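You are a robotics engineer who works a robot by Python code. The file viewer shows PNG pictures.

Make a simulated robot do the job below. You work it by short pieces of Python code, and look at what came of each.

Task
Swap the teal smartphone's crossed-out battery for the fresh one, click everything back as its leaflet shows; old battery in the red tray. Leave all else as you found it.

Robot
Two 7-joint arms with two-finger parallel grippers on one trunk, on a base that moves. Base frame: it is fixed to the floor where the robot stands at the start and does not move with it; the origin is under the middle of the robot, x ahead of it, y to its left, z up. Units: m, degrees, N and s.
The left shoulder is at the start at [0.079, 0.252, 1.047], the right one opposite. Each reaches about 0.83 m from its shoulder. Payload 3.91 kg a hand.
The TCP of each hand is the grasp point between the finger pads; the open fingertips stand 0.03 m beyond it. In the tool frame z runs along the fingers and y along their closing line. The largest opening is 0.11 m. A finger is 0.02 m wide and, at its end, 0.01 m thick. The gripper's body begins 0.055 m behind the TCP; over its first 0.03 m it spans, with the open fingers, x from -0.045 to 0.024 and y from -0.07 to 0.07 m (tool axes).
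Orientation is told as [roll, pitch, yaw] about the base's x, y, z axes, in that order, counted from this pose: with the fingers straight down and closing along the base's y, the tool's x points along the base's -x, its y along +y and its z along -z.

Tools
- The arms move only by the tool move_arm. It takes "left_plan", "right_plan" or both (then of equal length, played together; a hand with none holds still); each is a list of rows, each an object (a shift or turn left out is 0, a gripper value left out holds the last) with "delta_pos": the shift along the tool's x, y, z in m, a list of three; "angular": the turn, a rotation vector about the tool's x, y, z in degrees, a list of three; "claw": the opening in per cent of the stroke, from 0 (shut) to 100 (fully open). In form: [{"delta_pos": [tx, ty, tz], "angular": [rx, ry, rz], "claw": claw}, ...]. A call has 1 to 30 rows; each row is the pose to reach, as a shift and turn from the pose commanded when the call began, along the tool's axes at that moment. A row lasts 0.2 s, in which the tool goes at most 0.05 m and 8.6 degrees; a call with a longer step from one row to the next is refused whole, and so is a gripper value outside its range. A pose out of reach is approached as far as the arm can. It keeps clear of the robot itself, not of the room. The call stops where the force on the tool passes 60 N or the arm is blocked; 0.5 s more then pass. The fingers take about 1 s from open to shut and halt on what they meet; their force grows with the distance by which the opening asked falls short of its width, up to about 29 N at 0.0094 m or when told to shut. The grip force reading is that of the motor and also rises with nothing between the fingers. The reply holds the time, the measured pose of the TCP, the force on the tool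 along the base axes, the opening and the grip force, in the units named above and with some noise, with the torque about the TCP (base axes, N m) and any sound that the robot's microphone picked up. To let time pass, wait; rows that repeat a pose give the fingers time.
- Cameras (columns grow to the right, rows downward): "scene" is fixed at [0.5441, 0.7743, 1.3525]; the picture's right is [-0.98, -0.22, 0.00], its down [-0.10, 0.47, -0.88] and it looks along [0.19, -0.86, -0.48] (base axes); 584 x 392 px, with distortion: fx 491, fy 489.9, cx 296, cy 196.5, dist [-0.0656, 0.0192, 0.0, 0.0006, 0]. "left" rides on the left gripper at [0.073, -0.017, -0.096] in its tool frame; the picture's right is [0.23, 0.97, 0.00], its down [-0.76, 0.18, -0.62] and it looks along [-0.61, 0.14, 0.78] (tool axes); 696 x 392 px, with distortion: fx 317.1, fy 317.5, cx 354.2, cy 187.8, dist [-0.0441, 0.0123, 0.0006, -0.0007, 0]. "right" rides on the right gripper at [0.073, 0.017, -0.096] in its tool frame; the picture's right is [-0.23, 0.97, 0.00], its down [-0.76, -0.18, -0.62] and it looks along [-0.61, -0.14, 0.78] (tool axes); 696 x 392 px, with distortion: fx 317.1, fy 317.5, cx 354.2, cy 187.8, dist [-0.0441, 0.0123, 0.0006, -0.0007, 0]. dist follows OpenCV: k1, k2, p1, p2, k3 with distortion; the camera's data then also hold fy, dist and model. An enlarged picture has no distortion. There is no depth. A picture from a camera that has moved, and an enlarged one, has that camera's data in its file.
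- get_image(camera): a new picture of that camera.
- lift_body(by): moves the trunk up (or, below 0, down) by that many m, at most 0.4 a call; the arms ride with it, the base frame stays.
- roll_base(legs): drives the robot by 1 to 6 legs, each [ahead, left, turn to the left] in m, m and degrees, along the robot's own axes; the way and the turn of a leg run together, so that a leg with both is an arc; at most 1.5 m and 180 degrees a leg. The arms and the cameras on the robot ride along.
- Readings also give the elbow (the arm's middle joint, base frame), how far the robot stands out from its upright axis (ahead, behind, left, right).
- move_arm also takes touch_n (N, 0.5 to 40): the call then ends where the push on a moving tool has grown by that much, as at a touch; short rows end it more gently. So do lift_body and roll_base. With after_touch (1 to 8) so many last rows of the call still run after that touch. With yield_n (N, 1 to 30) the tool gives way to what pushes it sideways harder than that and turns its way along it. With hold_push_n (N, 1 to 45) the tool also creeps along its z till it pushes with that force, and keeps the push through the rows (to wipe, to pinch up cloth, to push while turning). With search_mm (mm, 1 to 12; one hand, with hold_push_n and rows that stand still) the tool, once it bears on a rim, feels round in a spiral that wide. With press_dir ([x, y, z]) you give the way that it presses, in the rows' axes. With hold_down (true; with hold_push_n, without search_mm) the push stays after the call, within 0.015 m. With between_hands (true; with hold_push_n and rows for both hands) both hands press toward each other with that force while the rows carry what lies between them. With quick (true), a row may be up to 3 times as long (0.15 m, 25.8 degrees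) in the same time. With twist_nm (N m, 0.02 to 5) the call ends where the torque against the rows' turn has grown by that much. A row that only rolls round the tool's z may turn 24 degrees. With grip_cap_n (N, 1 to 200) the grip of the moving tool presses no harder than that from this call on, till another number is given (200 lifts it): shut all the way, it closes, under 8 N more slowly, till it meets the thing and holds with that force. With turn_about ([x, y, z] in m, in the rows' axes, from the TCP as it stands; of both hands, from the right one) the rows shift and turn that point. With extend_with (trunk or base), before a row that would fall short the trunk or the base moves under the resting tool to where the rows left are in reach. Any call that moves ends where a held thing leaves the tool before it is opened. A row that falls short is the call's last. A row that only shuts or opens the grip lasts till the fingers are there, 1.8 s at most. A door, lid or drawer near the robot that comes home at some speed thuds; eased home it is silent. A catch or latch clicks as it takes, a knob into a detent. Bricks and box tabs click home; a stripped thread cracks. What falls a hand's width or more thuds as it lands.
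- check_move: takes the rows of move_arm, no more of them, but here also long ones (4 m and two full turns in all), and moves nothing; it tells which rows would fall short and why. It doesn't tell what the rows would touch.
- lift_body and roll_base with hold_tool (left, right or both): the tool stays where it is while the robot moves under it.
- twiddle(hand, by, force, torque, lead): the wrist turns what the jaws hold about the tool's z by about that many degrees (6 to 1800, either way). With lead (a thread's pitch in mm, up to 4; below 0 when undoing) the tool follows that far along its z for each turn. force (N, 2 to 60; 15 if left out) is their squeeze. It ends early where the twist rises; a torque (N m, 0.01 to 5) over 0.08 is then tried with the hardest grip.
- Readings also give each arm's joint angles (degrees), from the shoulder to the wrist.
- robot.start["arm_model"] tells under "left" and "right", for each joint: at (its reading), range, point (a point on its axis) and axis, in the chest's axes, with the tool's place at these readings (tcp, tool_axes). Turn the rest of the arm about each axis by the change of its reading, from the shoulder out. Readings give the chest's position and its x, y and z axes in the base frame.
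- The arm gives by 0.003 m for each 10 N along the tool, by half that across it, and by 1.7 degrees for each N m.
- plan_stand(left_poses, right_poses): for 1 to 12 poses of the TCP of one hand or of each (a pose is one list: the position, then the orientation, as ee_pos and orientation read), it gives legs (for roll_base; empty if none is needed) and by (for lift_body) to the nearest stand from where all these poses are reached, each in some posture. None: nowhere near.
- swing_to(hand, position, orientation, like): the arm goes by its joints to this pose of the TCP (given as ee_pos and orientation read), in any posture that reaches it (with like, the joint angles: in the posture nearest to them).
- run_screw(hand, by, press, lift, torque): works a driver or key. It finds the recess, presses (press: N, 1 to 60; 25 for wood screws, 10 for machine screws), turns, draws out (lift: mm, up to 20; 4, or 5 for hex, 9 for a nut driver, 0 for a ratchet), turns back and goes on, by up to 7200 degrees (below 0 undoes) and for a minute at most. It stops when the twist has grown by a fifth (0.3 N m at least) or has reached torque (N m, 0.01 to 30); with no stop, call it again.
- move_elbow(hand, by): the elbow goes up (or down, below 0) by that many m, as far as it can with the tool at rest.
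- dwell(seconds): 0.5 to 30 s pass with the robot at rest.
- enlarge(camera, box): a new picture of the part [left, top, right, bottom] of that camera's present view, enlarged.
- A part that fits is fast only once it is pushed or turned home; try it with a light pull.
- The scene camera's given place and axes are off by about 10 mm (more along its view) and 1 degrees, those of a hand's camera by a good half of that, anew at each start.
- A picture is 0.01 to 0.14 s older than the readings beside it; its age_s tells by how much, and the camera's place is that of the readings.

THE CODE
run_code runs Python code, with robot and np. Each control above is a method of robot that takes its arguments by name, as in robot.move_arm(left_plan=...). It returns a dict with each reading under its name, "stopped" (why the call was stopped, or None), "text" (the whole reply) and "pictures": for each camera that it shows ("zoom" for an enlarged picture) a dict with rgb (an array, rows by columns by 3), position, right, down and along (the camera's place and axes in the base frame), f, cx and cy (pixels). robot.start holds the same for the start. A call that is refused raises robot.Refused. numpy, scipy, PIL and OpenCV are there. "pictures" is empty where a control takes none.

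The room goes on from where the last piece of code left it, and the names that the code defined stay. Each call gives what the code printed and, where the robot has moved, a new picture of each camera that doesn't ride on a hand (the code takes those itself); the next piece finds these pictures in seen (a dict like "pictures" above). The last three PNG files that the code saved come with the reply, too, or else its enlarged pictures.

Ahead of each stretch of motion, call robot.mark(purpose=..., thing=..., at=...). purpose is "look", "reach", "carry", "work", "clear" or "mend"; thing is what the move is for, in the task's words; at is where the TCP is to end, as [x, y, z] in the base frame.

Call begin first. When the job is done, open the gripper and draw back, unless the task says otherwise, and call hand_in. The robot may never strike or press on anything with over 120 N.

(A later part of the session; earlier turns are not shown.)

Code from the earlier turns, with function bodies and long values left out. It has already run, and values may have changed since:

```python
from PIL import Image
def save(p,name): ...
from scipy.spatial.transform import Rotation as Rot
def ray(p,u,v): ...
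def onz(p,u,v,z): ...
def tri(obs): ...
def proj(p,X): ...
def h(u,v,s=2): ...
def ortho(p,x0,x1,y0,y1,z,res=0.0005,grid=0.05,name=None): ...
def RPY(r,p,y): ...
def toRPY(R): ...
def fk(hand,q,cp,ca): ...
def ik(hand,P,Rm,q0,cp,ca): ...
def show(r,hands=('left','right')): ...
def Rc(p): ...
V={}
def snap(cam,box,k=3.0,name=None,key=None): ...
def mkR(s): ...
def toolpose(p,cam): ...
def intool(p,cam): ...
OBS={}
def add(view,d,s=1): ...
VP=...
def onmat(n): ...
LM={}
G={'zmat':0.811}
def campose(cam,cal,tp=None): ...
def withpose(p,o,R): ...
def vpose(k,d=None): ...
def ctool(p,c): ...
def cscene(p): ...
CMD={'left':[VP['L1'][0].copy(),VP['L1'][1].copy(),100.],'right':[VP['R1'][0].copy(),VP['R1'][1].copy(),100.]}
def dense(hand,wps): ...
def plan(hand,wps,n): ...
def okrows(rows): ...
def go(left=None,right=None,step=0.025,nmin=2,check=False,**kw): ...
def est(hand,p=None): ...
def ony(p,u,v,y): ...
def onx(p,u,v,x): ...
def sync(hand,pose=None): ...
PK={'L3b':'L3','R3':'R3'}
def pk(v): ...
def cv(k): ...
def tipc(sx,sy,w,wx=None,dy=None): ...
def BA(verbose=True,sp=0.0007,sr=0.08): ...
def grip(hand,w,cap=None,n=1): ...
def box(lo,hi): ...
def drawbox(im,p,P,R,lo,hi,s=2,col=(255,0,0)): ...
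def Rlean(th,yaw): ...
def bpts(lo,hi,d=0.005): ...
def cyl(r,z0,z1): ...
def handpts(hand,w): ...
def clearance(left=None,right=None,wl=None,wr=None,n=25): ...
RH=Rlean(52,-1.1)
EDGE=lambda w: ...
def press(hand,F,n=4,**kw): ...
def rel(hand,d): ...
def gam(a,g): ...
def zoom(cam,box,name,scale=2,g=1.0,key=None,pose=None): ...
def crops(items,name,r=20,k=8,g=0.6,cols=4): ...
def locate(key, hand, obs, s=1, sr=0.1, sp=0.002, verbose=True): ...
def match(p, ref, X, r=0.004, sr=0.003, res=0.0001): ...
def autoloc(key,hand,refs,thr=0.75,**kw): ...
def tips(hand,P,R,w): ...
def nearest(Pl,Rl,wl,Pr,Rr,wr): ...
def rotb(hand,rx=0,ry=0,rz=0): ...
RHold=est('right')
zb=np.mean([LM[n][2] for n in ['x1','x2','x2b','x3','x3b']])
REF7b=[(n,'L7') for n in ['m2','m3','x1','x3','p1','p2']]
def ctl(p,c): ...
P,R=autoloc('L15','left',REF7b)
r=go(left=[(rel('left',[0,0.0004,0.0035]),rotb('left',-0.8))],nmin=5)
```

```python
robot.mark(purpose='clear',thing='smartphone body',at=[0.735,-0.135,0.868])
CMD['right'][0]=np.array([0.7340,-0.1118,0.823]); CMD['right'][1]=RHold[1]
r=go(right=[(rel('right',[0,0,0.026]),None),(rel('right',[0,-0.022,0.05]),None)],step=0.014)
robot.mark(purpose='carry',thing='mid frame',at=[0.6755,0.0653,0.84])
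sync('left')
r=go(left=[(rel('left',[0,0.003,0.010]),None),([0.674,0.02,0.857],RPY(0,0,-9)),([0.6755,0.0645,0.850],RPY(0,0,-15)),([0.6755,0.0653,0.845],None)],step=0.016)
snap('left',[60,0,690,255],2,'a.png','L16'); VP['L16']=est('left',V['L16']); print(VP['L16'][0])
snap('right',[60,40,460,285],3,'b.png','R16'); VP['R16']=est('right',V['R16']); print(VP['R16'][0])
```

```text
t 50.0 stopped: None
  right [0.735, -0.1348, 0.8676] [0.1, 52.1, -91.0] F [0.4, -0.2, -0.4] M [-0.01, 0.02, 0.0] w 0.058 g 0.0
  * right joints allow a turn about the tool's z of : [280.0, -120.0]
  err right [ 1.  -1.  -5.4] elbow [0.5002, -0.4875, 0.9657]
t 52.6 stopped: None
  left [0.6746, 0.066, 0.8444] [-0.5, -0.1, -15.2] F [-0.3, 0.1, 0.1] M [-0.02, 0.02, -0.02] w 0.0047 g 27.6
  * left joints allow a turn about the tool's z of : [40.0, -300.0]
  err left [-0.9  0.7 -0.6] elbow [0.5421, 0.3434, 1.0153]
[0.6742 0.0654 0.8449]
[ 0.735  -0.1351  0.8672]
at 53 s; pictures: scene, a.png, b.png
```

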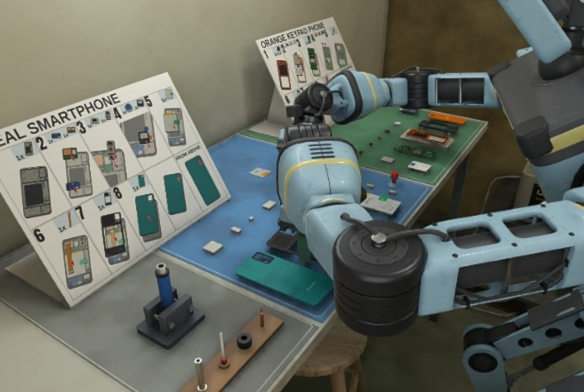

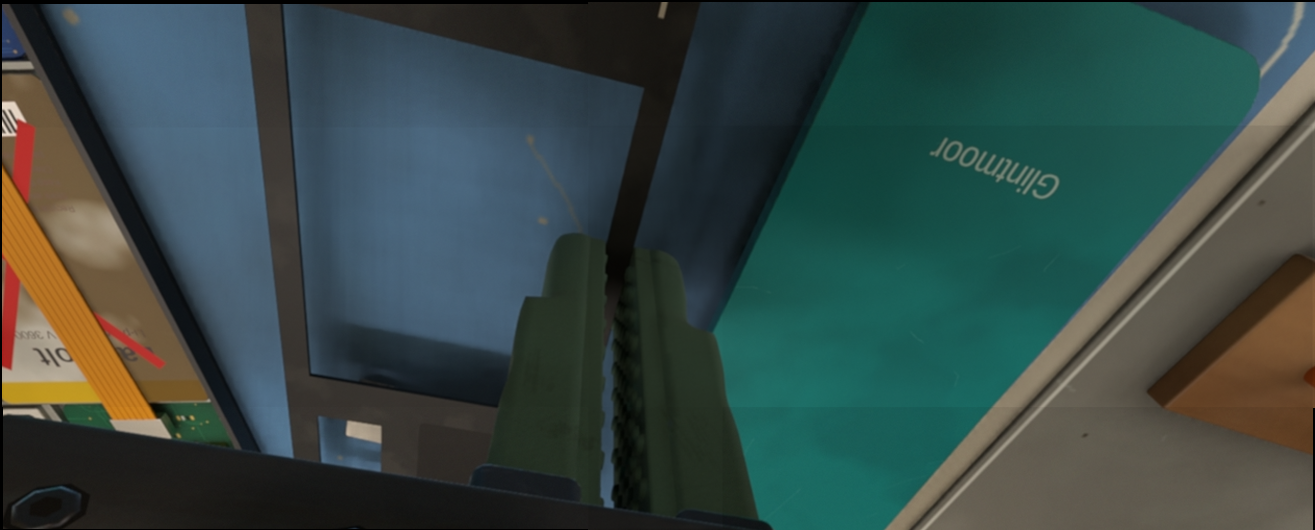

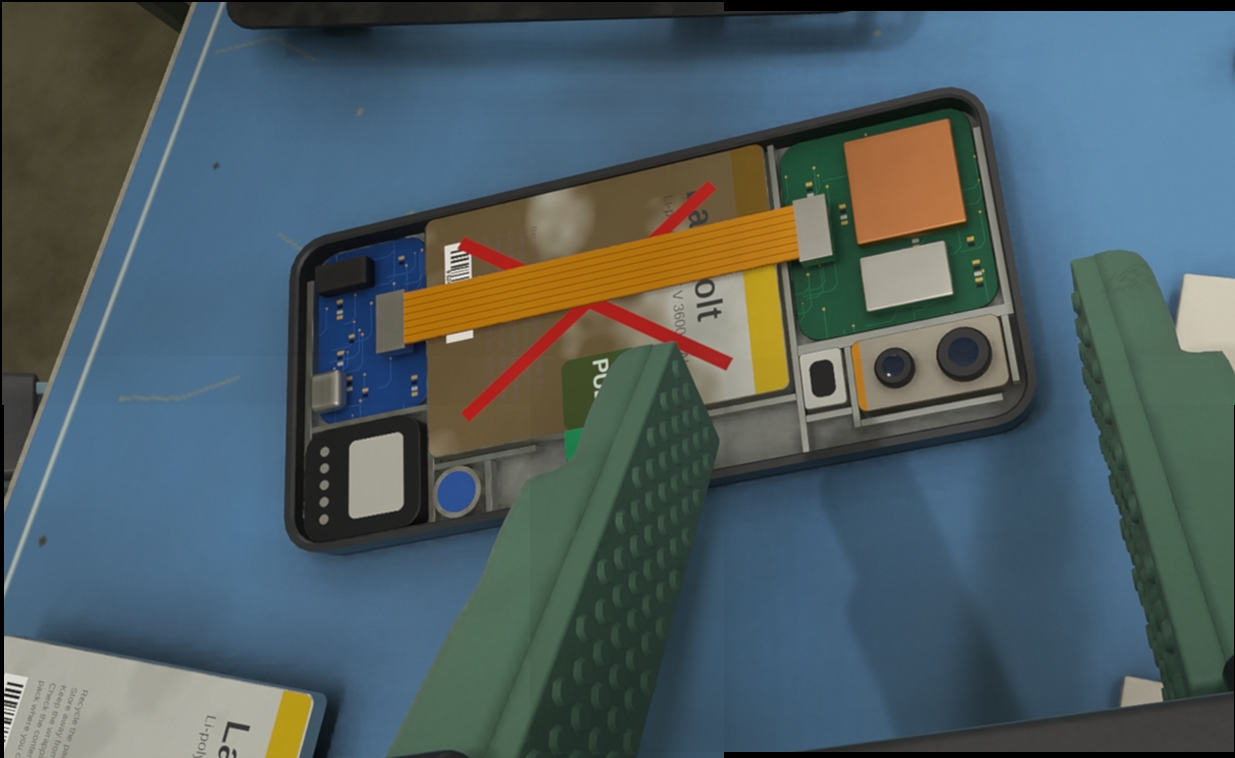

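```python
sync('left',VP['L16'])
r=go(left=[(rel('left',[0,0,-0.007]),rotb('left',0.5))],nmin=4,touch_n=1.5)
MID=est('left'); print(MID[0],toRPY(MID[1]))
snap('right',[140,60,420,235],5,None,'R17'); VP['R17']=est('right',V['R17']); PK['R17']='R16'
add('R16',{'d2':(215,166),'d3':(359,111),'s1':(123,399),'s2':(238,378),'s3':(279,235),'dot':(42,541),'d8':(877,33),'E2':(1184,274)})
P,R=locate('R16','right',[(V['R16'],n,uv) for (v,n),uv in OBS.items() if v=='R16'])
im=ortho(cv('R17'),0.59,0.765,-0.122,-0.032,0.8084,res=0.00012,grid=0.01); Image.fromarray(np.rot90(gam(im,.75),-1).copy()).save('a.png')
snap('left',[0,0,232,250],3,'b.png','L17'); VP['L17']=est('left',V['L17'])
zoom('scene',[250,220,320,267],'c.png',g=0.6);
```

```text
t 53.9 stopped: stopped in row 4 (left hand): the force on the tool changed by as much as was asked; the commanded pose now lies on the row's line, as far along as the tool got
  left [0.676, 0.0654, 0.8396] [0.0, 0.1, -15.1] F [-0.2, 0.5, 0.1] M [-0.02, 0.01, -0.02] w 0.0047 g 27.8
  * left joints allow a turn about the tool's z of : [40.0, -300.0]
  * stopped in row 4 (left hand) : the force on the tool changed by as much as was asked; the commanded pose now lies on the row's line, as far along as the tool got
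  err left [1.8 0.  1.7] elbow [0.5413, 0.3464, 1.016]
[0.6757 0.0647 0.8398] [ -0.0031   0.1228 -15.1347]
R16 [ 0.7345 -0.1356  0.867 ] [ -0.02  52.05 -91.08] d [-0.5 -0.5 -0.2] res 2.2 n 8
at 54 s; pictures: scene, a.png, b.png, c.png
```

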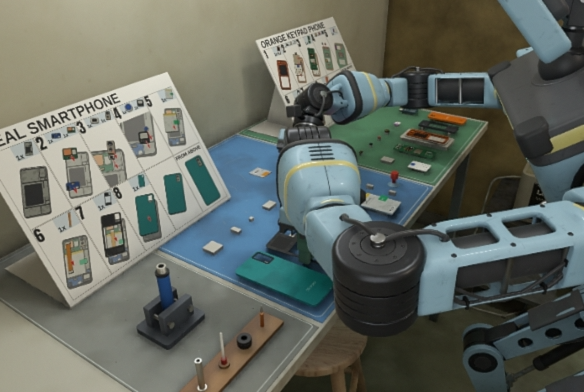

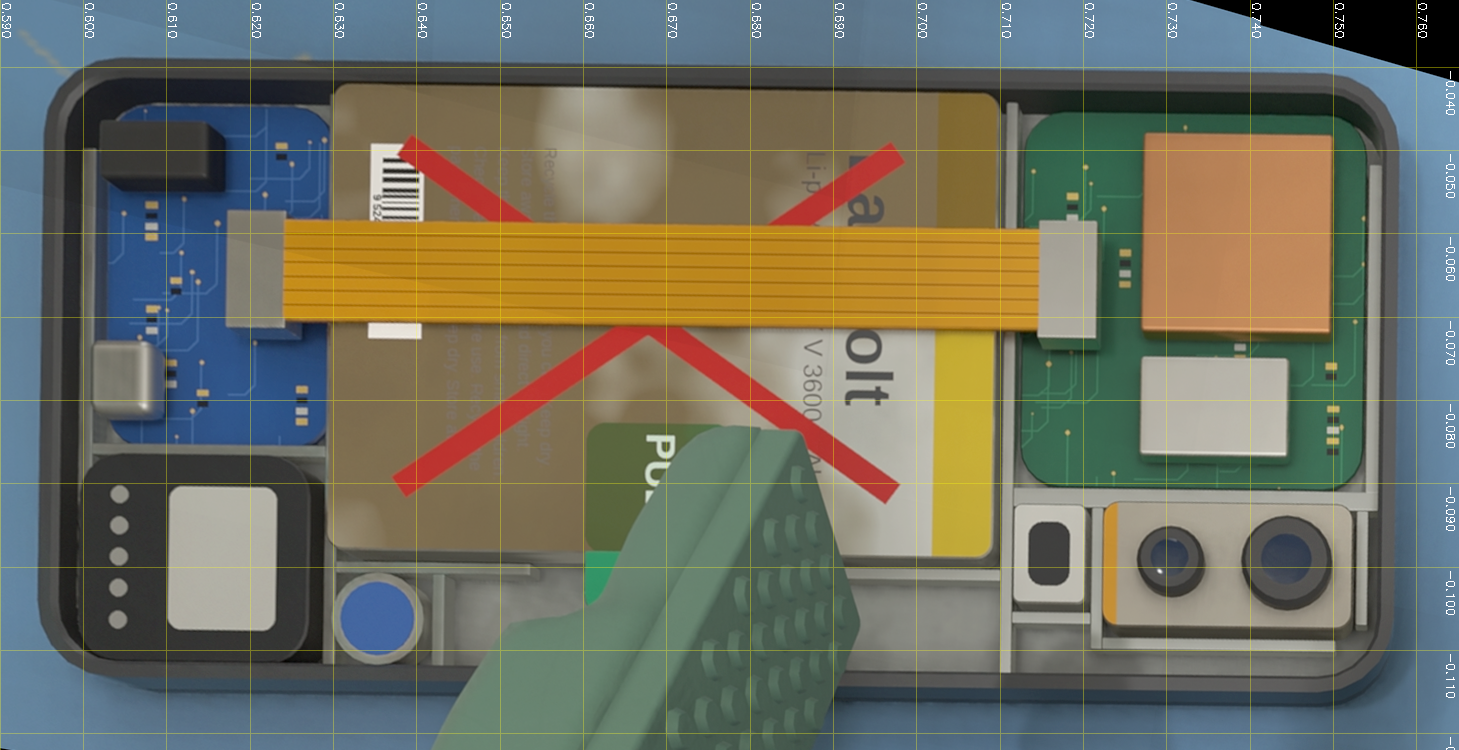

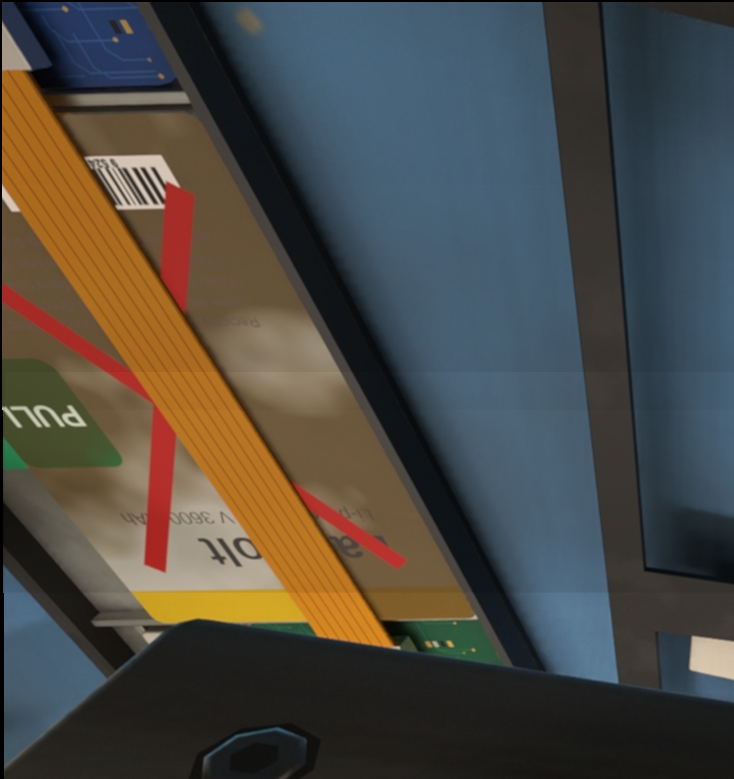

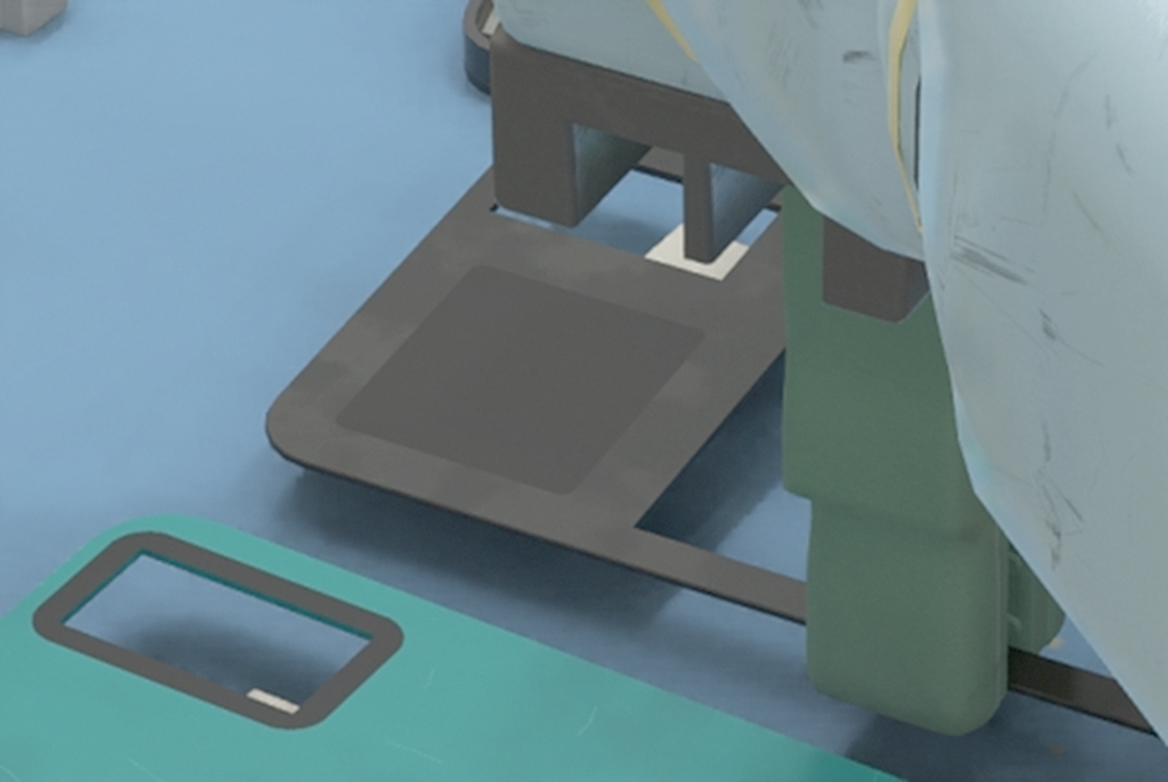

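```python
V['LM']=snap('left',[170,0,560,250],2)
def Ryaw(y): return Rot.from_euler('z',y,degrees=True).as_matrix()
RF=RPY(0,-11,-1.0); TF=np.array([0.7143,-0.0655,0.8063])-RF@np.array([0.01,0,0.03]); print(TF)
for w,e in ((0.028,[0.7305,-0.0995,0.811]),(0.058,[0.700,-0.095,0.8084]),(0.016,[0.7445,-0.101,0.811])):
    Ph=np.array(e)-RH@EDGE(w); nearest(TF,RF,0.02,Ph,RH,w); nearest(TF+[0,0,0.012],RF,0.02,Ph,RH,w); nearest(TF+[0,0,0.008],RF,0.02,Ph+[0,0,0.006],RH,w)
sync('left',MID); sync('right',vpose('R16'))
wH=0.028; PHold=np.array([0.7305,-0.1003,0.811])-RH@EDGE(wH)
wl=[(rel('left',[0,0,0.012]),None),([0.695,0.0,0.860],RPY(0,-5,-8)),(TF+[0,0.002,0.016],RF),(TF+[0,0,0.008],RF,0.020)]
wr=[(PHold+[0,-0.010,0.016],RH,wH),(PHold+[0,0,0.005],RH,wH)]
clearance(wl,wr,wl=0.02)
```

```text
[ 0.7184 -0.0656  0.8377]
gap 0.7 L tool [-0.01   -0.021   0.0135] R tool [ 0.01   -0.0195  0.03  ] at [ 0.7307 -0.0874  0.8265]
gap 1.2 L tool [-0.0043 -0.021   0.0245] R tool [ 0.01   -0.0223  0.03  ] at [ 0.728  -0.0873  0.8265]
gap 1.0 L tool [-0.0043 -0.021   0.0135] R tool [ 0.01  -0.025  0.03 ] at [ 0.7252 -0.0873  0.8325]
gap 2.6 L tool [ 0.011  -0.026   0.0051] R tool [ 0.01  -0.029  0.019] at [ 0.7056 -0.0916  0.8307]
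gap 4.3 L tool [-0.025 -0.056 -0.105] R tool [ 0.0905 -0.008  -0.083 ] at [ 0.726  -0.1229  0.9569]
gap 3.1 L tool [ 0.011  -0.026   0.0051] R tool [ 0.01  -0.029  0.019] at [ 0.7056 -0.0916  0.8367]
gap 9.0 L tool [-0.01   -0.021   0.0163] R tool [ 0.01  -0.019  0.03 ] at [ 0.7392 -0.0888  0.8265]
gap 6.7 L tool [-0.01   -0.021   0.0272] R tool [ 0.01  -0.019  0.03 ] at [ 0.7392 -0.0888  0.8265]
gap 8.6 L tool [-0.01   -0.021   0.0163] R tool [ 0.01  -0.019  0.03 ] at [ 0.7392 -0.0888  0.8325]
gap mm [116 119 122 122 120 117 113 108 103  98  93  85  78  71  63  55  47  39  31  25  19  13   8   4   1] 
low L 0.8098 low R 0.8158
at 54 s; pictures: 272_zoom.png, 273_zoom.png, 274_zoom.png
```

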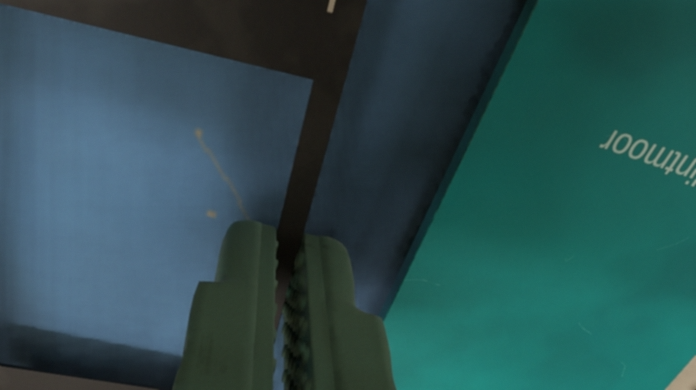

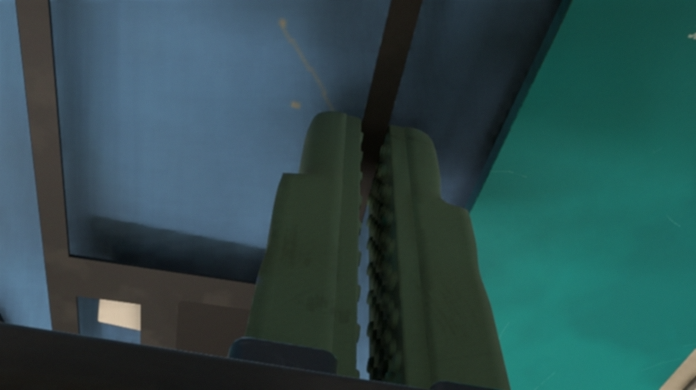

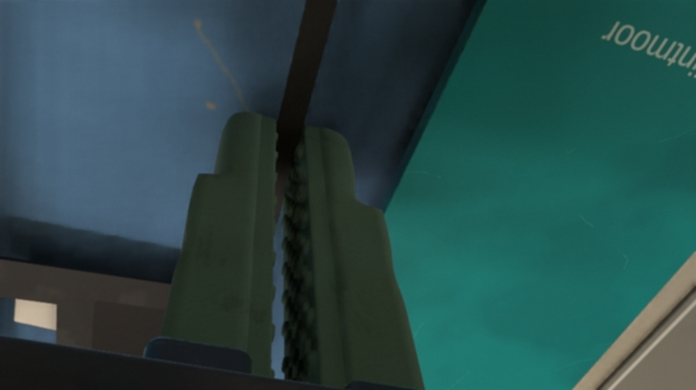

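```python
wH=0.016; PHold=np.array([0.7448,-0.1005,0.811])-RH@EDGE(wH)
wr=[(PHold+[0,-0.010,0.016],RH,wH),(PHold+[0,0,0.005],RH,wH)]
robot.mark(purpose='clear',thing='mid frame',at=[0.6757,0.0647,0.852])
r=grip('left',0.016,cap=200)
robot.mark(purpose='reach',thing='flex cable',at=[float(a) for a in TF])
r=go(left=wl,right=wr,step=0.018)
snap('left',[170,0,560,250],3,'a.png','L18'); VP['L18']=est('left',V['L18']); print(VP['L18'][0],toRPY(VP['L18'][1]))
zoom('scene',[272,196,322,229],'b.png',g=0.7,key='S18')
snap('right',[100,60,420,250],3,'c.png','R18'); VP['R18']=est('right',V['R18'])
```

```text
t 54.5 stopped: None
  left [0.676, 0.0655, 0.8397] [0.0, 0.1, -15.1] F [0.3, 0.0, 0.6] M [0.02, -0.02, -0.01] w 0.0158 g 0.1
  * left_mean force : [-0.09, -0.07, -0.28]
  * right_mean force : [0.27, -0.24, -0.08]
  * left joints allow a turn about the tool's z of : [40.0, -300.0]
t 56.6 stopped: None
  left [0.7182, -0.0657, 0.8462] [0.0, -10.8, -1.2] F [0.2, 0.0, 0.1] M [0.0, 0.0, 0.0] w 0.0197 g 0.1
  right [0.7595, -0.1176, 0.8432] [-0.1, 52.0, -91.1] F [0.3, 0.3, -0.5] M [0.0, 0.0, -0.02] w 0.0164 g 0.1
  * left joints allow a turn about the tool's z of : [60.0, -290.0]
  * right joints allow a turn about the tool's z of : [280.0, -120.0]
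  err left [-0.2 -0.1  0.5] elbow [0.5696, 0.2213, 1.0203]
  err right [1.5 0.8 1.1] elbow [0.512, -0.4602, 0.9567]
[ 0.7181 -0.0666  0.8455] [  0.0483 -10.7215  -1.2103]
at 57 s; pictures: scene, a.png, b.png, c.png
```

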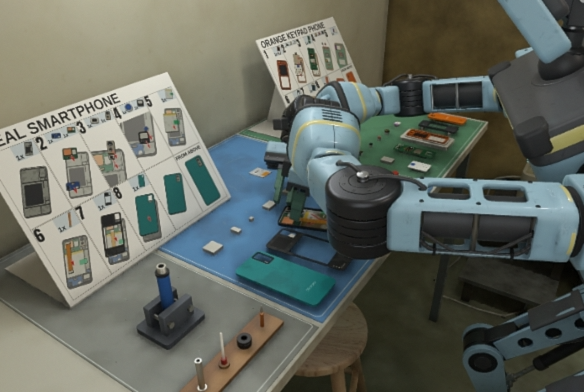

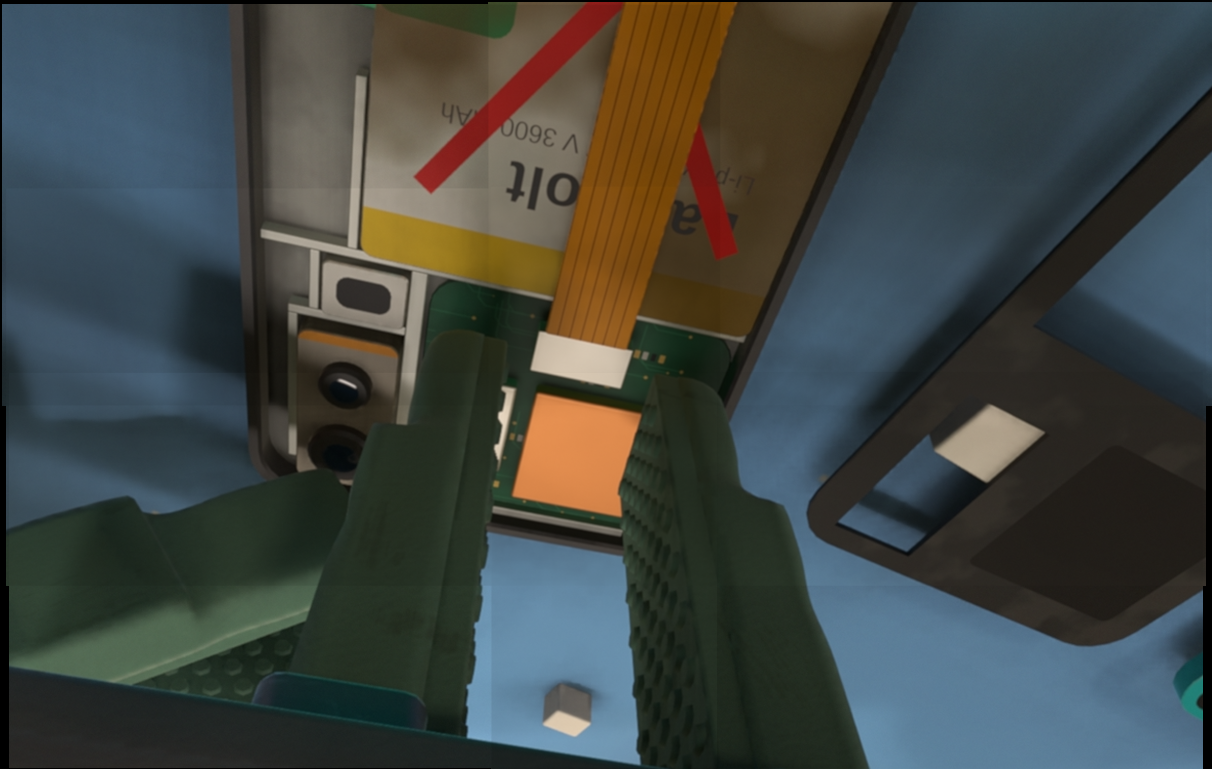

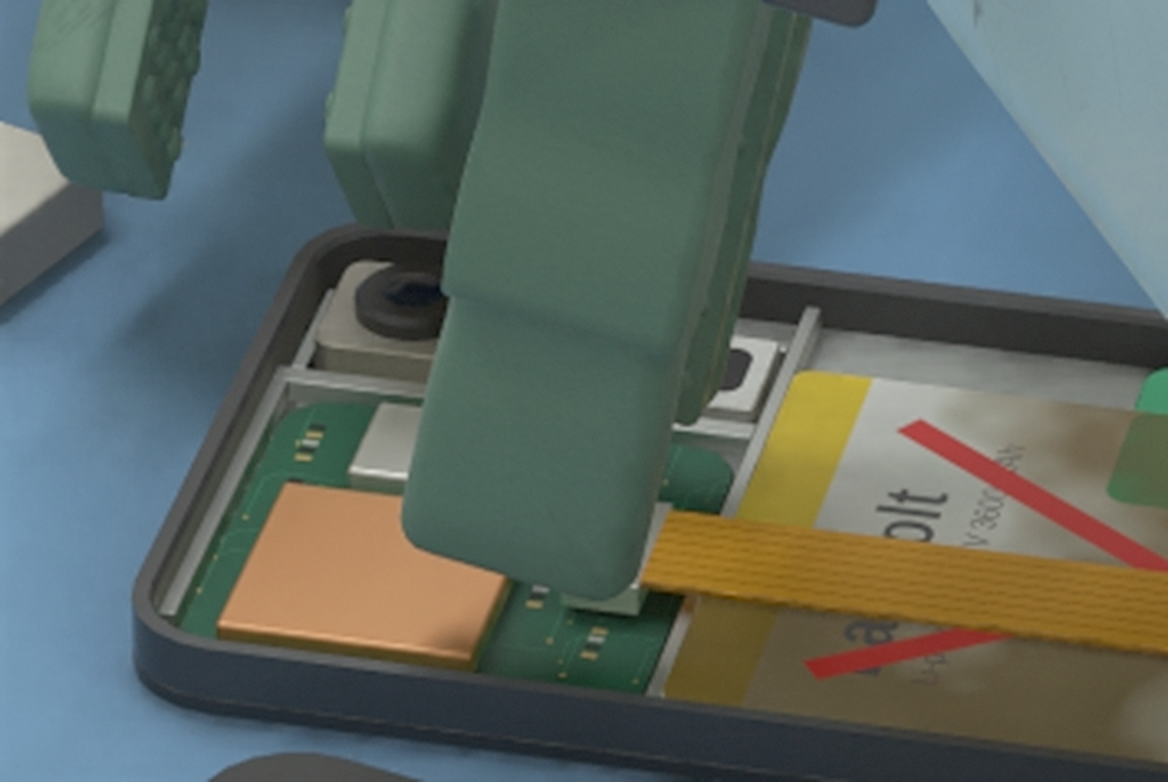

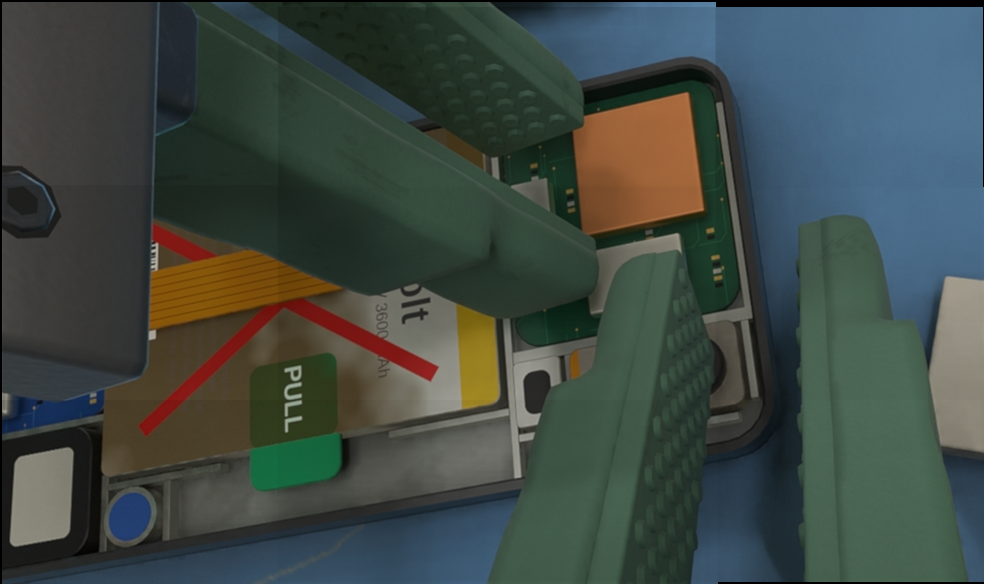

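```python
def o17(c,r,z=0.8084):  # pixel of the rotated map -> pixel in R17
    X=np.array([0.765-(1458-c)*0.00012,-0.032-r*0.00012,0.8084]); return proj(cv('R17'),X)
print(im.shape)
pts={'y2':((885,504),(414,178),(919,419)),'y2b':((900,485),(430,194),(896,431)),'y3b':((904,160),(717,260),(805,661)),'y3':((892,142),(738,253),(816,679)),
 'o1':((1144,133),None,(472,652)),'o2':((1333,136),None,(219,623)),'o3':((1330,329),(513,497),(288,482)),'o4':((1142,327),(538,395),None),
 'c1':((1038,337),(541,332),(672,505)),'c2':((1040,221),(632,350),None),'c3':((1097,222),(622,388),None),'c4':((1096,338),(531,371),None),
 'b1':((1073,207),(650,357),(594,643)),'b2':((1125,268),None,(538,594)),'b3':((1333,431),None,(309,443)),
 'g1':((1289,359),None,(349,471)),'g2':((1287,456),None,(380,404)),'r1':((1001,672),(262,231),(820,310)),'r2':((1007,102),None,(663,692)),'e1':((1048,553),(363,296),None),'l1':((1169,557),(346,389),None)}
for n in ['y2','y2b','y3b','y3']: LM[n]=onz(cv('R17'),*o17(*pts[n][0]),zb)
LM['l1']=onz(cv('R17'),*o17(*pts['l1'][0]),0.811)
LM['o3']=tri([(cv('R17'),*o17(*pts['o3'][0])),(cv('S18'),*h(*pts['o3'][2]))])[0]
P,R=locate('L18','left',[(V['L18'],n,pts[n][1]) for n in ['y2','y2b','y3b','y3','l1','o3']])
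for n,(a,b,c) in pts.items():
    ob=[(cv('R17'),*o17(*a))]+([(cv('L18'),*b)] if b else [])+([(cv('S18'),*h(*c))] if c else [])
    X,e=tri(ob); print(n,X,round((X[2]-G['zmat'])*1000,1),(np.array(e)*1000).round(2))
    if n[0]!='y': LM[n]=X
print('edge',P+R@[0.01,0,0.03])
```

```text
(1459, 750, 3)
L18 [ 0.7177 -0.0667  0.8461] [  0.03 -10.72  -1.22] d [-0.4 -0.1  0.6] res 2.5 n 6
y2 [ 0.6963 -0.0925  0.8084] 6.5 [0.02 0.13 0.11]
y2b [ 0.698  -0.0902  0.8083] 6.4 [0.07 0.15 0.17]
y3b [ 0.6984 -0.0513  0.8085] 6.6 [0.14 0.11 0.22]
y3 [ 0.6969 -0.049   0.8084] 6.5 [0.12 0.09 0.18]
o1 [ 0.7271 -0.0476  0.8078] 5.9 [0.17 0.17]
o2 [ 0.7497 -0.0478  0.8075] 5.6 [0.23 0.23]
o3 [ 0.7494 -0.0712  0.8078] 5.9 [0.25 0.11 0.34]
o4 [ 0.727  -0.0709  0.8078] 5.9 [0.03 0.03]
c1 [ 0.7147 -0.0727  0.809 ] 7.2 [0.12 0.18 0.17]
c2 [ 0.7149 -0.0589  0.8089] 7.0 [0.07 0.07]
c3 [ 0.7218 -0.0588  0.8089] 7.0 [0.1 0.1]
c4 [ 0.7217 -0.0729  0.8092] 7.3 [0.1 0.1]
b1 [ 0.7179 -0.0552  0.8053] 3.4 [0.3  0.19 0.23]
b2 [ 0.7244 -0.0622  0.8049] 3.0 [0.06 0.06]
b3 [ 0.7499 -0.0822  0.805 ] 3.1 [0.03 0.03]
g1 [ 0.7445 -0.0746  0.8074] 5.5 [0.18 0.18]
g2 [ 0.7443 -0.0863  0.8073] 5.4 [0.09 0.09]
r1 [ 0.7094 -0.1123  0.8064] 4.5 [0.3 0.3 0.3]
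r2 [ 0.71   -0.0442  0.8081] 6.2 [0.79 0.79]
e1 [ 0.7157 -0.0982  0.8079] 6.0 [0.08 0.08]
l1 [ 0.7306 -0.0997  0.8106] 8.7 [0.05 0.05]
edge [ 0.7134 -0.0666  0.8148]
at 57 s; pictures: none, as the robot has not moved
```

```python
sync('left',vpose('L18'))
d=np.array([0.7143,-0.0658,G['zmat']+0.0042])-(P+R@[0.01,0,0.03])
r=go(left=[(rel('left',d*[1,1,0.4]),None),(rel('left',d),None)],nmin=4,touch_n=2)
REF18=[(n,'L18') for n in ['y2','y3','e1','l1','o3','o4','r1']]
snap('left',[200,0,460,200],3,'a.png','L19'); VP['L19']=est('left',V['L19'])
P,R=autoloc('L19','left',REF18); print('edge',P+R@[0.01,0,0.03])
Pr,Rr=VP['R18']; print('R edge',Pr+Rr@EDGE(wH))
```

```text
t 58.2 stopped: stopped in row 4 (left hand): the force on the tool changed by as much as was asked; the commanded pose now lies on the row's line, as far along as the tool got
  left [0.7197, -0.0644, 0.836] [0.0, -10.8, -1.2] F [-0.6, 1.0, 1.5] M [0.03, 0.04, 0.02] w 0.0197 g 0.0
  * left joints allow a turn about the tool's z of : [60.0, -300.0]
  * stopped in row 4 (left hand) : the force on the tool changed by as much as was asked; the commanded pose now lies on the row's line, as far along as the tool got
  err left [ 1.2  1.5 -1.4] elbow [0.5732, 0.2213, 1.0157]
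L19 [ 0.7187 -0.0646  0.8373] [  0.04 -10.85  -1.16] d [-1.1  0.5  0.7] res 0.9 n 7
   [('y2', 0.99), ('y3', 0.98), ('e1', 0.99), ('l1', 0.98), ('o3', 0.92), ('o4', 0.92), ('r1', 0.99)]
edge [ 0.7145 -0.0645  0.806 ]
R edge [ 0.7458 -0.1002  0.817 ]
at 58 s; pictures: scene, a.png
```

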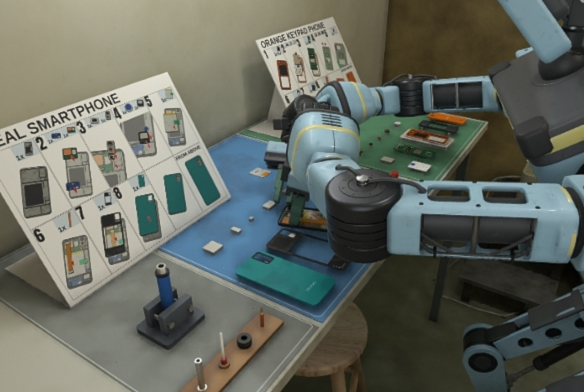

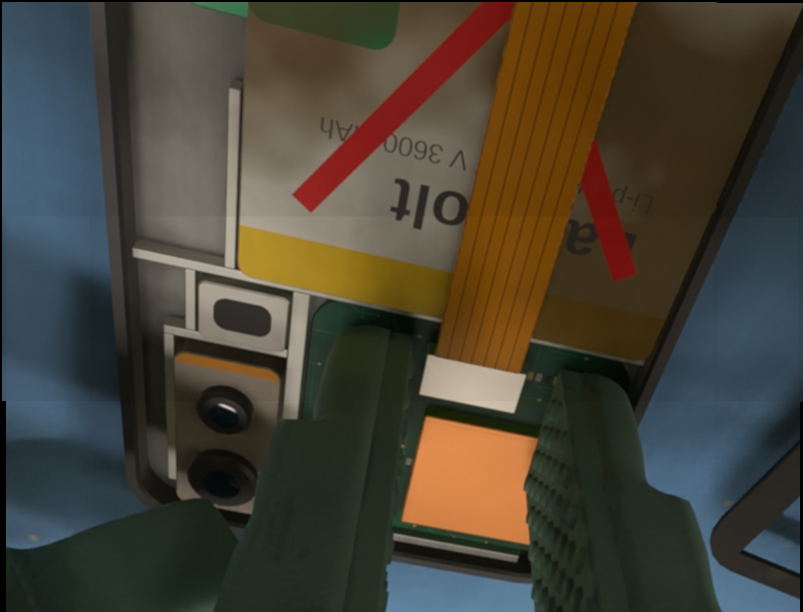

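```python
sync('left',vpose('L19'))
r=go(left=[(rel('left',[0,-0.001,0.0002]),None,0.0165)],nmin=2)
r=grip('left',0.006,cap=14)
snap('left',[200,0,460,200],3,'a.png','L20'); VP['L20']=est('left',V['L20'])
P,R=autoloc('L20','left',REF18); print('edge',P+R@[0.01,0,0.03])
sync('right',VP['R18'])
robot.mark(purpose='work',thing='hold the smartphone body down',at=[float(a) for a in PHold])
r=go(right=[(rel('right',[-0.0005,0,-0.009]),None)],nmin=4,touch_n=3)
RHold=est('right'); print('R edge',RHold[0]+RHold[1]@EDGE(wH))
r=press('right',15,hold_down=True)
zoom('scene',[272,196,322,229],'b.png',g=0.7);
```

```text
t 59.2 stopped: None
  left [0.7201, -0.0664, 0.8368] [0.0, -10.8, -1.2] F [0.7, 1.0, 1.2] M [0.03, 0.03, 0.0] w 0.0168 g 0.1
  * left joints allow a turn about the tool's z of : [60.0, -300.0]
  err left [ 1.4 -0.8 -0.7] elbow [0.5722, 0.2212, 1.0181]
t 59.9 stopped: None
  left [0.7201, -0.0666, 0.8368] [0.1, -10.8, -1.3] F [-0.4, 0.2, 0.2] M [0.0, -0.02, -0.03] w 0.0133 g 12.8
  * left_mean force : [0.67, -0.39, 1.15]
  * right_mean force : [-0.34, 0.03, 0.05]
  * left joints allow a turn about the tool's z of : [60.0, -300.0]
L20 [ 0.7187 -0.066   0.8371] [  0.07 -10.81  -1.36] d [-1.   0.7  0.4] res 7.5 n 7
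   [('y2', 1.0), ('y3', 0.99), ('e1', 1.0), ('l1', 0.99), ('o3', 0.76), ('o4', 0.91), ('r1', 0.99)]
edge [ 0.7145 -0.0659  0.8057]
t 61.4 stopped: stopped in row 4 (right hand): the force on the tool changed by as much as was asked; the commanded pose now lies on the row's line, as far along as the tool got
  right [0.7588, -0.1184, 0.8379] [-0.2, 52.1, -91.1] F [-0.6, -0.2, 1.3] M [-0.02, 0.03, 0.01] w 0.0164 g 0.0
  * right joints allow a turn about the tool's z of : [280.0, -110.0]
  * stopped in row 4 (right hand) : the force on the tool changed by as much as was asked; the commanded pose now lies on the row's line, as far along as the tool got
  err right [ 0.2 -0.3  3.8] elbow [0.5116, -0.4591, 0.9538]
R edge [ 0.7456 -0.1003  0.8117]
t 62.4 stopped: None
  left [0.7199, -0.0665, 0.8369] [0.1, -11.0, -1.3] F [2.0, -0.7, 0.7] M [0.03, -0.06, 0.04] w 0.0133 g 12.4
  right [0.7586, -0.1183, 0.836] [0.2, 52.9, -90.9] F [0.2, 0.7, 15.5] M [0.29, 0.2, -0.01] w 0.0164 g 0.1
  * left_mean force : [0.98, -0.7, -0.38]
  * right_mean force : [0.24, 0.13, 10.19]
  * right_still pressing with : 15
  * right joints allow a turn about the tool's z of : [280.0, -110.0]
at 62 s; pictures: scene, a.png, b.png
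```

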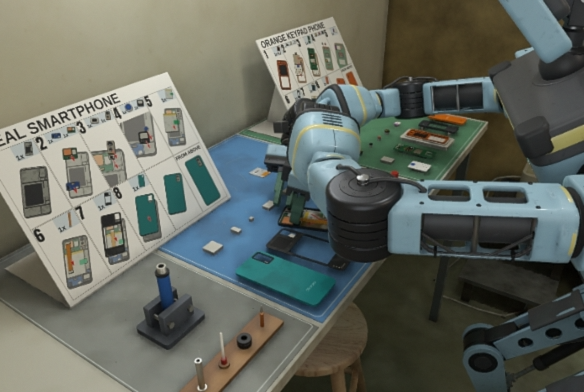

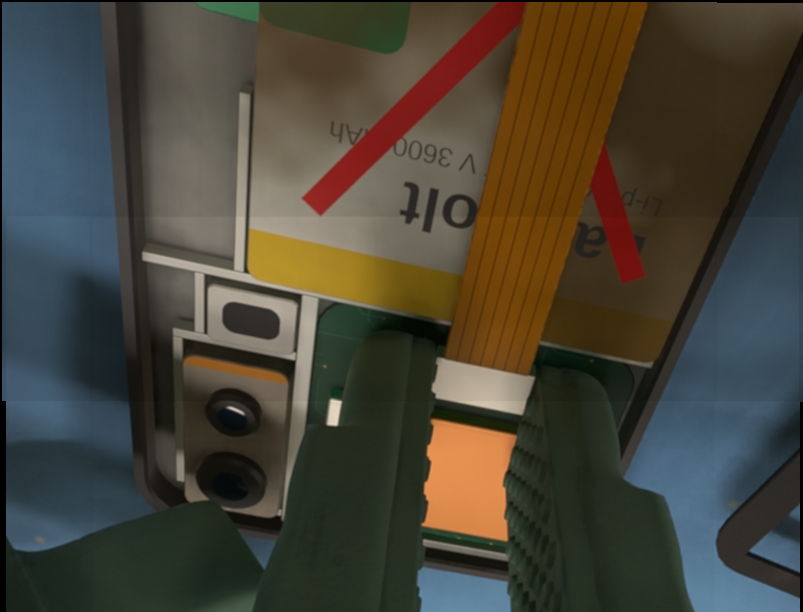

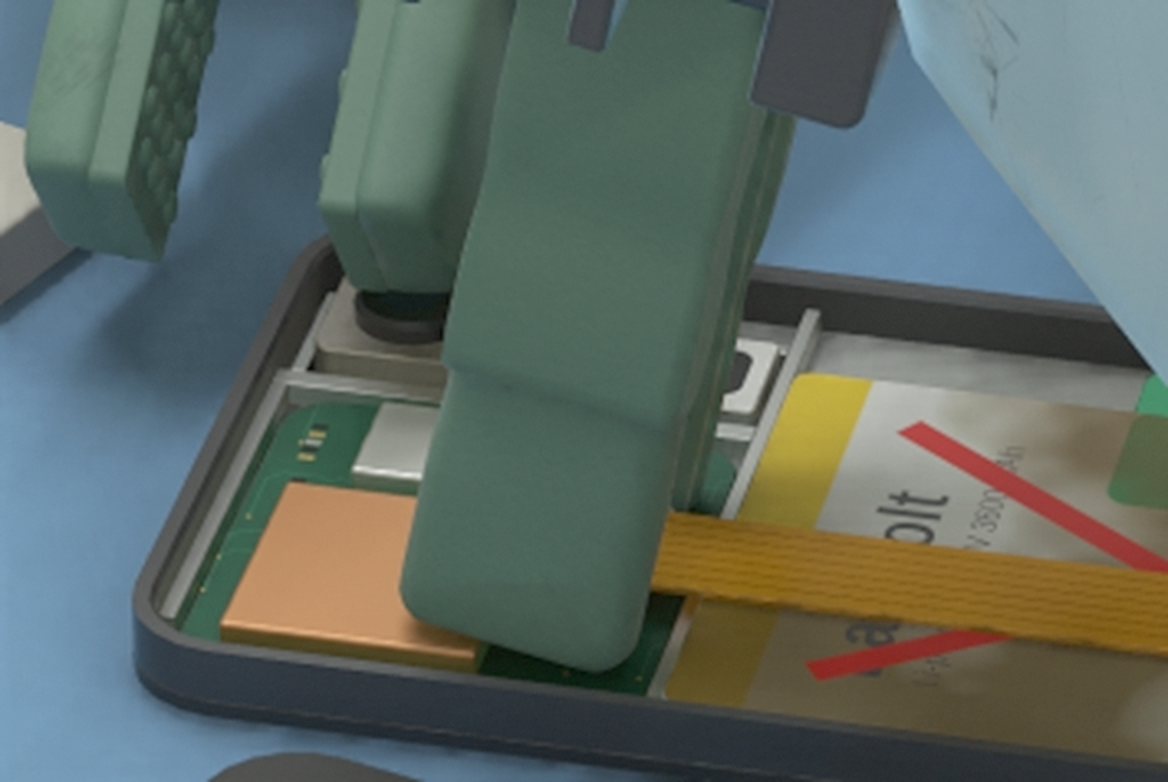

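```python
robot.mark(purpose='work',thing='flex cable',at=[0.7187,-0.066,0.8425])
sync('left',vpose('L20'))
r=go(left=[(rel('left',[0,0,0.0055]),None)],nmin=6); show(r,['right'])
zoom('scene',[272,196,342,243],'a.png',g=0.7); snap('left',[200,0,460,200],3,'b.png','L21'); zoom('right',[100,50,430,240],'c.png',g=0.7);
```

```text
t 64.7 stopped: None
  left [0.7192, -0.0651, 0.8431] [0.1, -10.9, -1.3] F [0.7, 0.7, 0.2] M [-0.05, -0.01, -0.02] w 0.0133 g 12.8
  * right_still pressing with : 15
  * left joints allow a turn about the tool's z of : [60.0, -290.0]
  * heard : pop
  err left [0.5 0.9 0.5] elbow [0.5716, 0.2227, 1.0176]
t 64.7 stopped: None
  right [0.7585, -0.1188, 0.8359] [0.2, 53.1, -91.0] F [0.9, -0.6, 14.1] M [0.27, 0.17, 0.01] w 0.0164 g 0.0
  * right_still pressing with : 15
  * left joints allow a turn about the tool's z of : [60.0, -290.0]
  * heard : pop
at 65 s; pictures: scene, a.png, b.png, c.png
```

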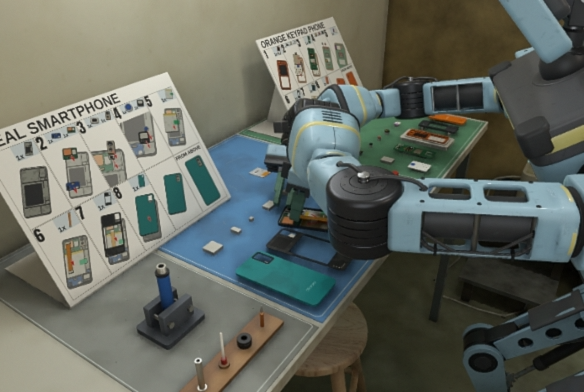

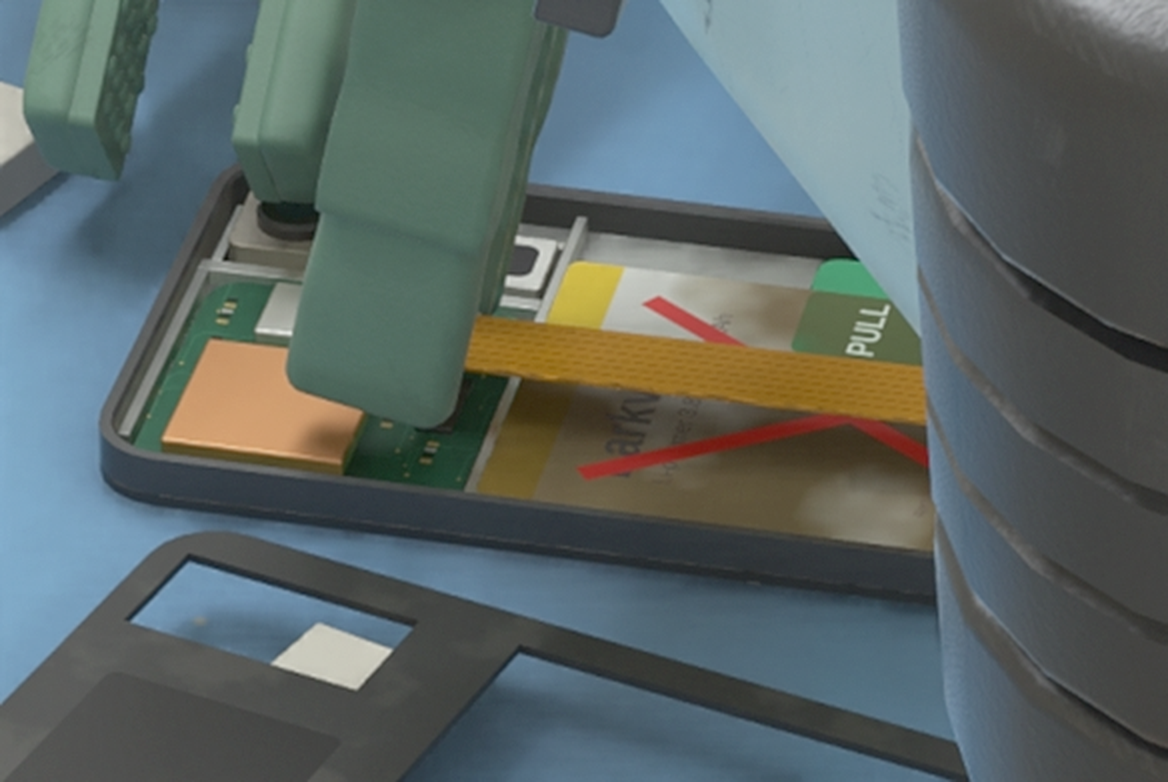

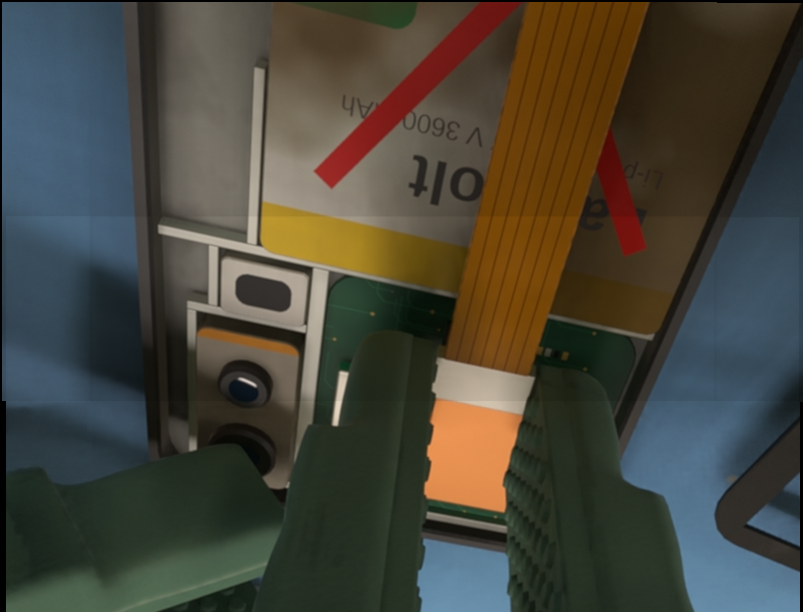

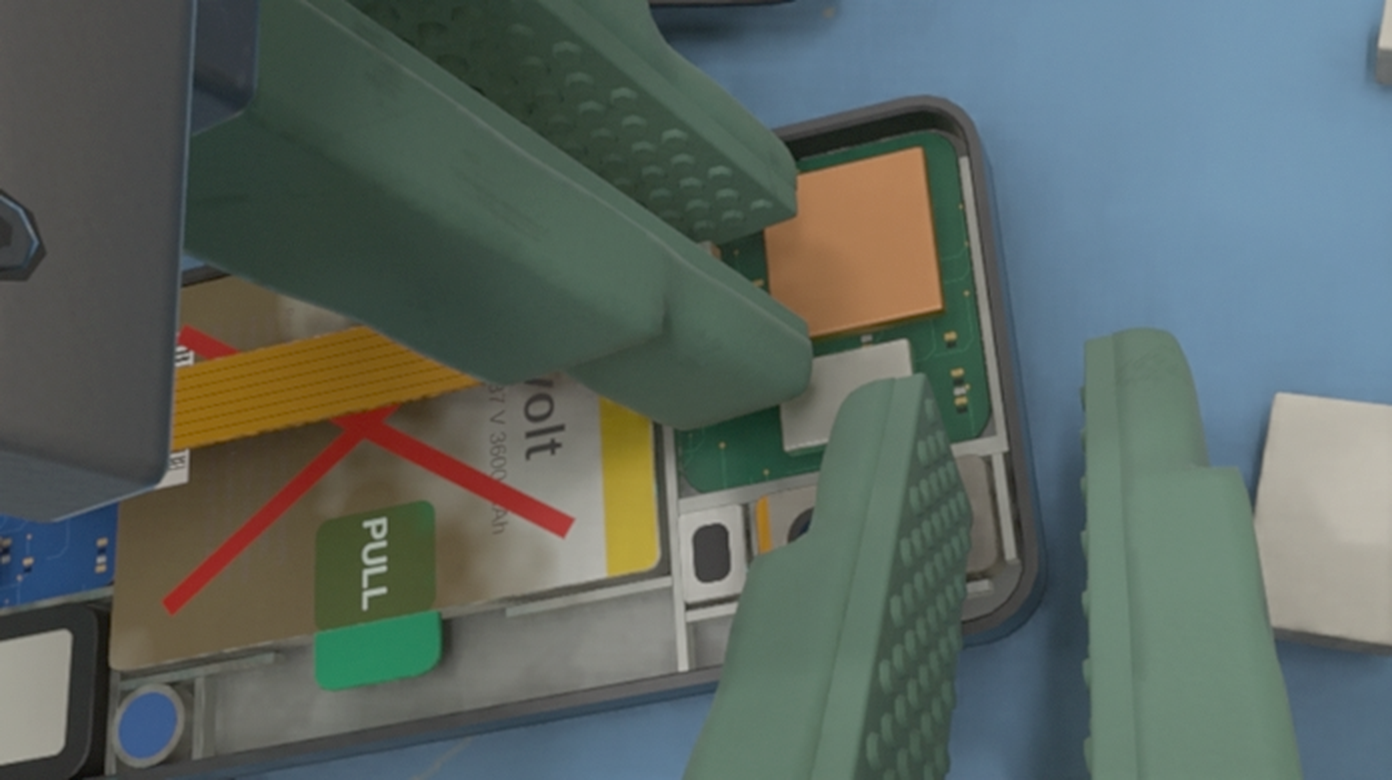

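```python
RF2=RPY(0.07,-10.85,-15.3)
robot.mark(purpose='carry',thing='flex cable',at=[0.714,0.019,0.8435])
sync('left')
r=go(left=[(rel('left',[0,0.006,0.009]),None),([0.716,-0.015,0.857],RPY(0,-10.85,-10)),([0.714,0.0185,0.851],RF2),([0.714,0.019,0.847],RF2)],step=0.014)
sync('left')
r=go(left=[(rel('left',[0,0,-0.006]),None)],nmin=4,touch_n=1.5)
FLX=est('left'); print(FLX[0],toRPY(FLX[1]))
snap('left',[170,0,560,250],2,'a.png','L22'); VP['L22']=FLX
zoom('scene',[255,196,345,256],'b.png',g=0.7,key='S22')
snap('right',[60,60,400,240],4,'c.png','R22'); VP['R22']=est('right',V['R22'])
```

```text
t 66.4 stopped: None
  left [0.7155, 0.0204, 0.8459] [0.0, -10.7, -15.2] F [-0.7, -0.3, -0.2] M [0.0, -0.03, -0.02] w 0.0133 g 12.8
  * right_still pressing with : 15
  * left joints allow a turn about the tool's z of : [50.0, -310.0]
  err left [ 1.5  1.4 -1.1] elbow [0.5575, 0.3104, 1.0177]
t 67.6 stopped: stopped in row 4 (left hand): the force on the tool changed by as much as was asked; the commanded pose now lies on the row's line, as far along as the tool got
  left [0.7155, 0.021, 0.8437] [0.1, -10.7, -15.1] F [0.4, 0.4, 0.7] M [0.01, -0.02, 0.0] w 0.0133 g 12.6
  * right_still pressing with : 15
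  * left joints allow a turn about the tool's z of : [50.0, -310.0]
  * stopped in row 4 (left hand) : the force on the tool changed by as much as was asked; the commanded pose now lies on the row's line, as far along as the tool got
  err left [0.3 1.6 3.5] elbow [0.555, 0.3103, 1.0173]
[0.7147 0.0199 0.8439] [  0.033 -10.701 -15.13 ]
at 68 s; pictures: scene, a.png, b.png, c.png
```

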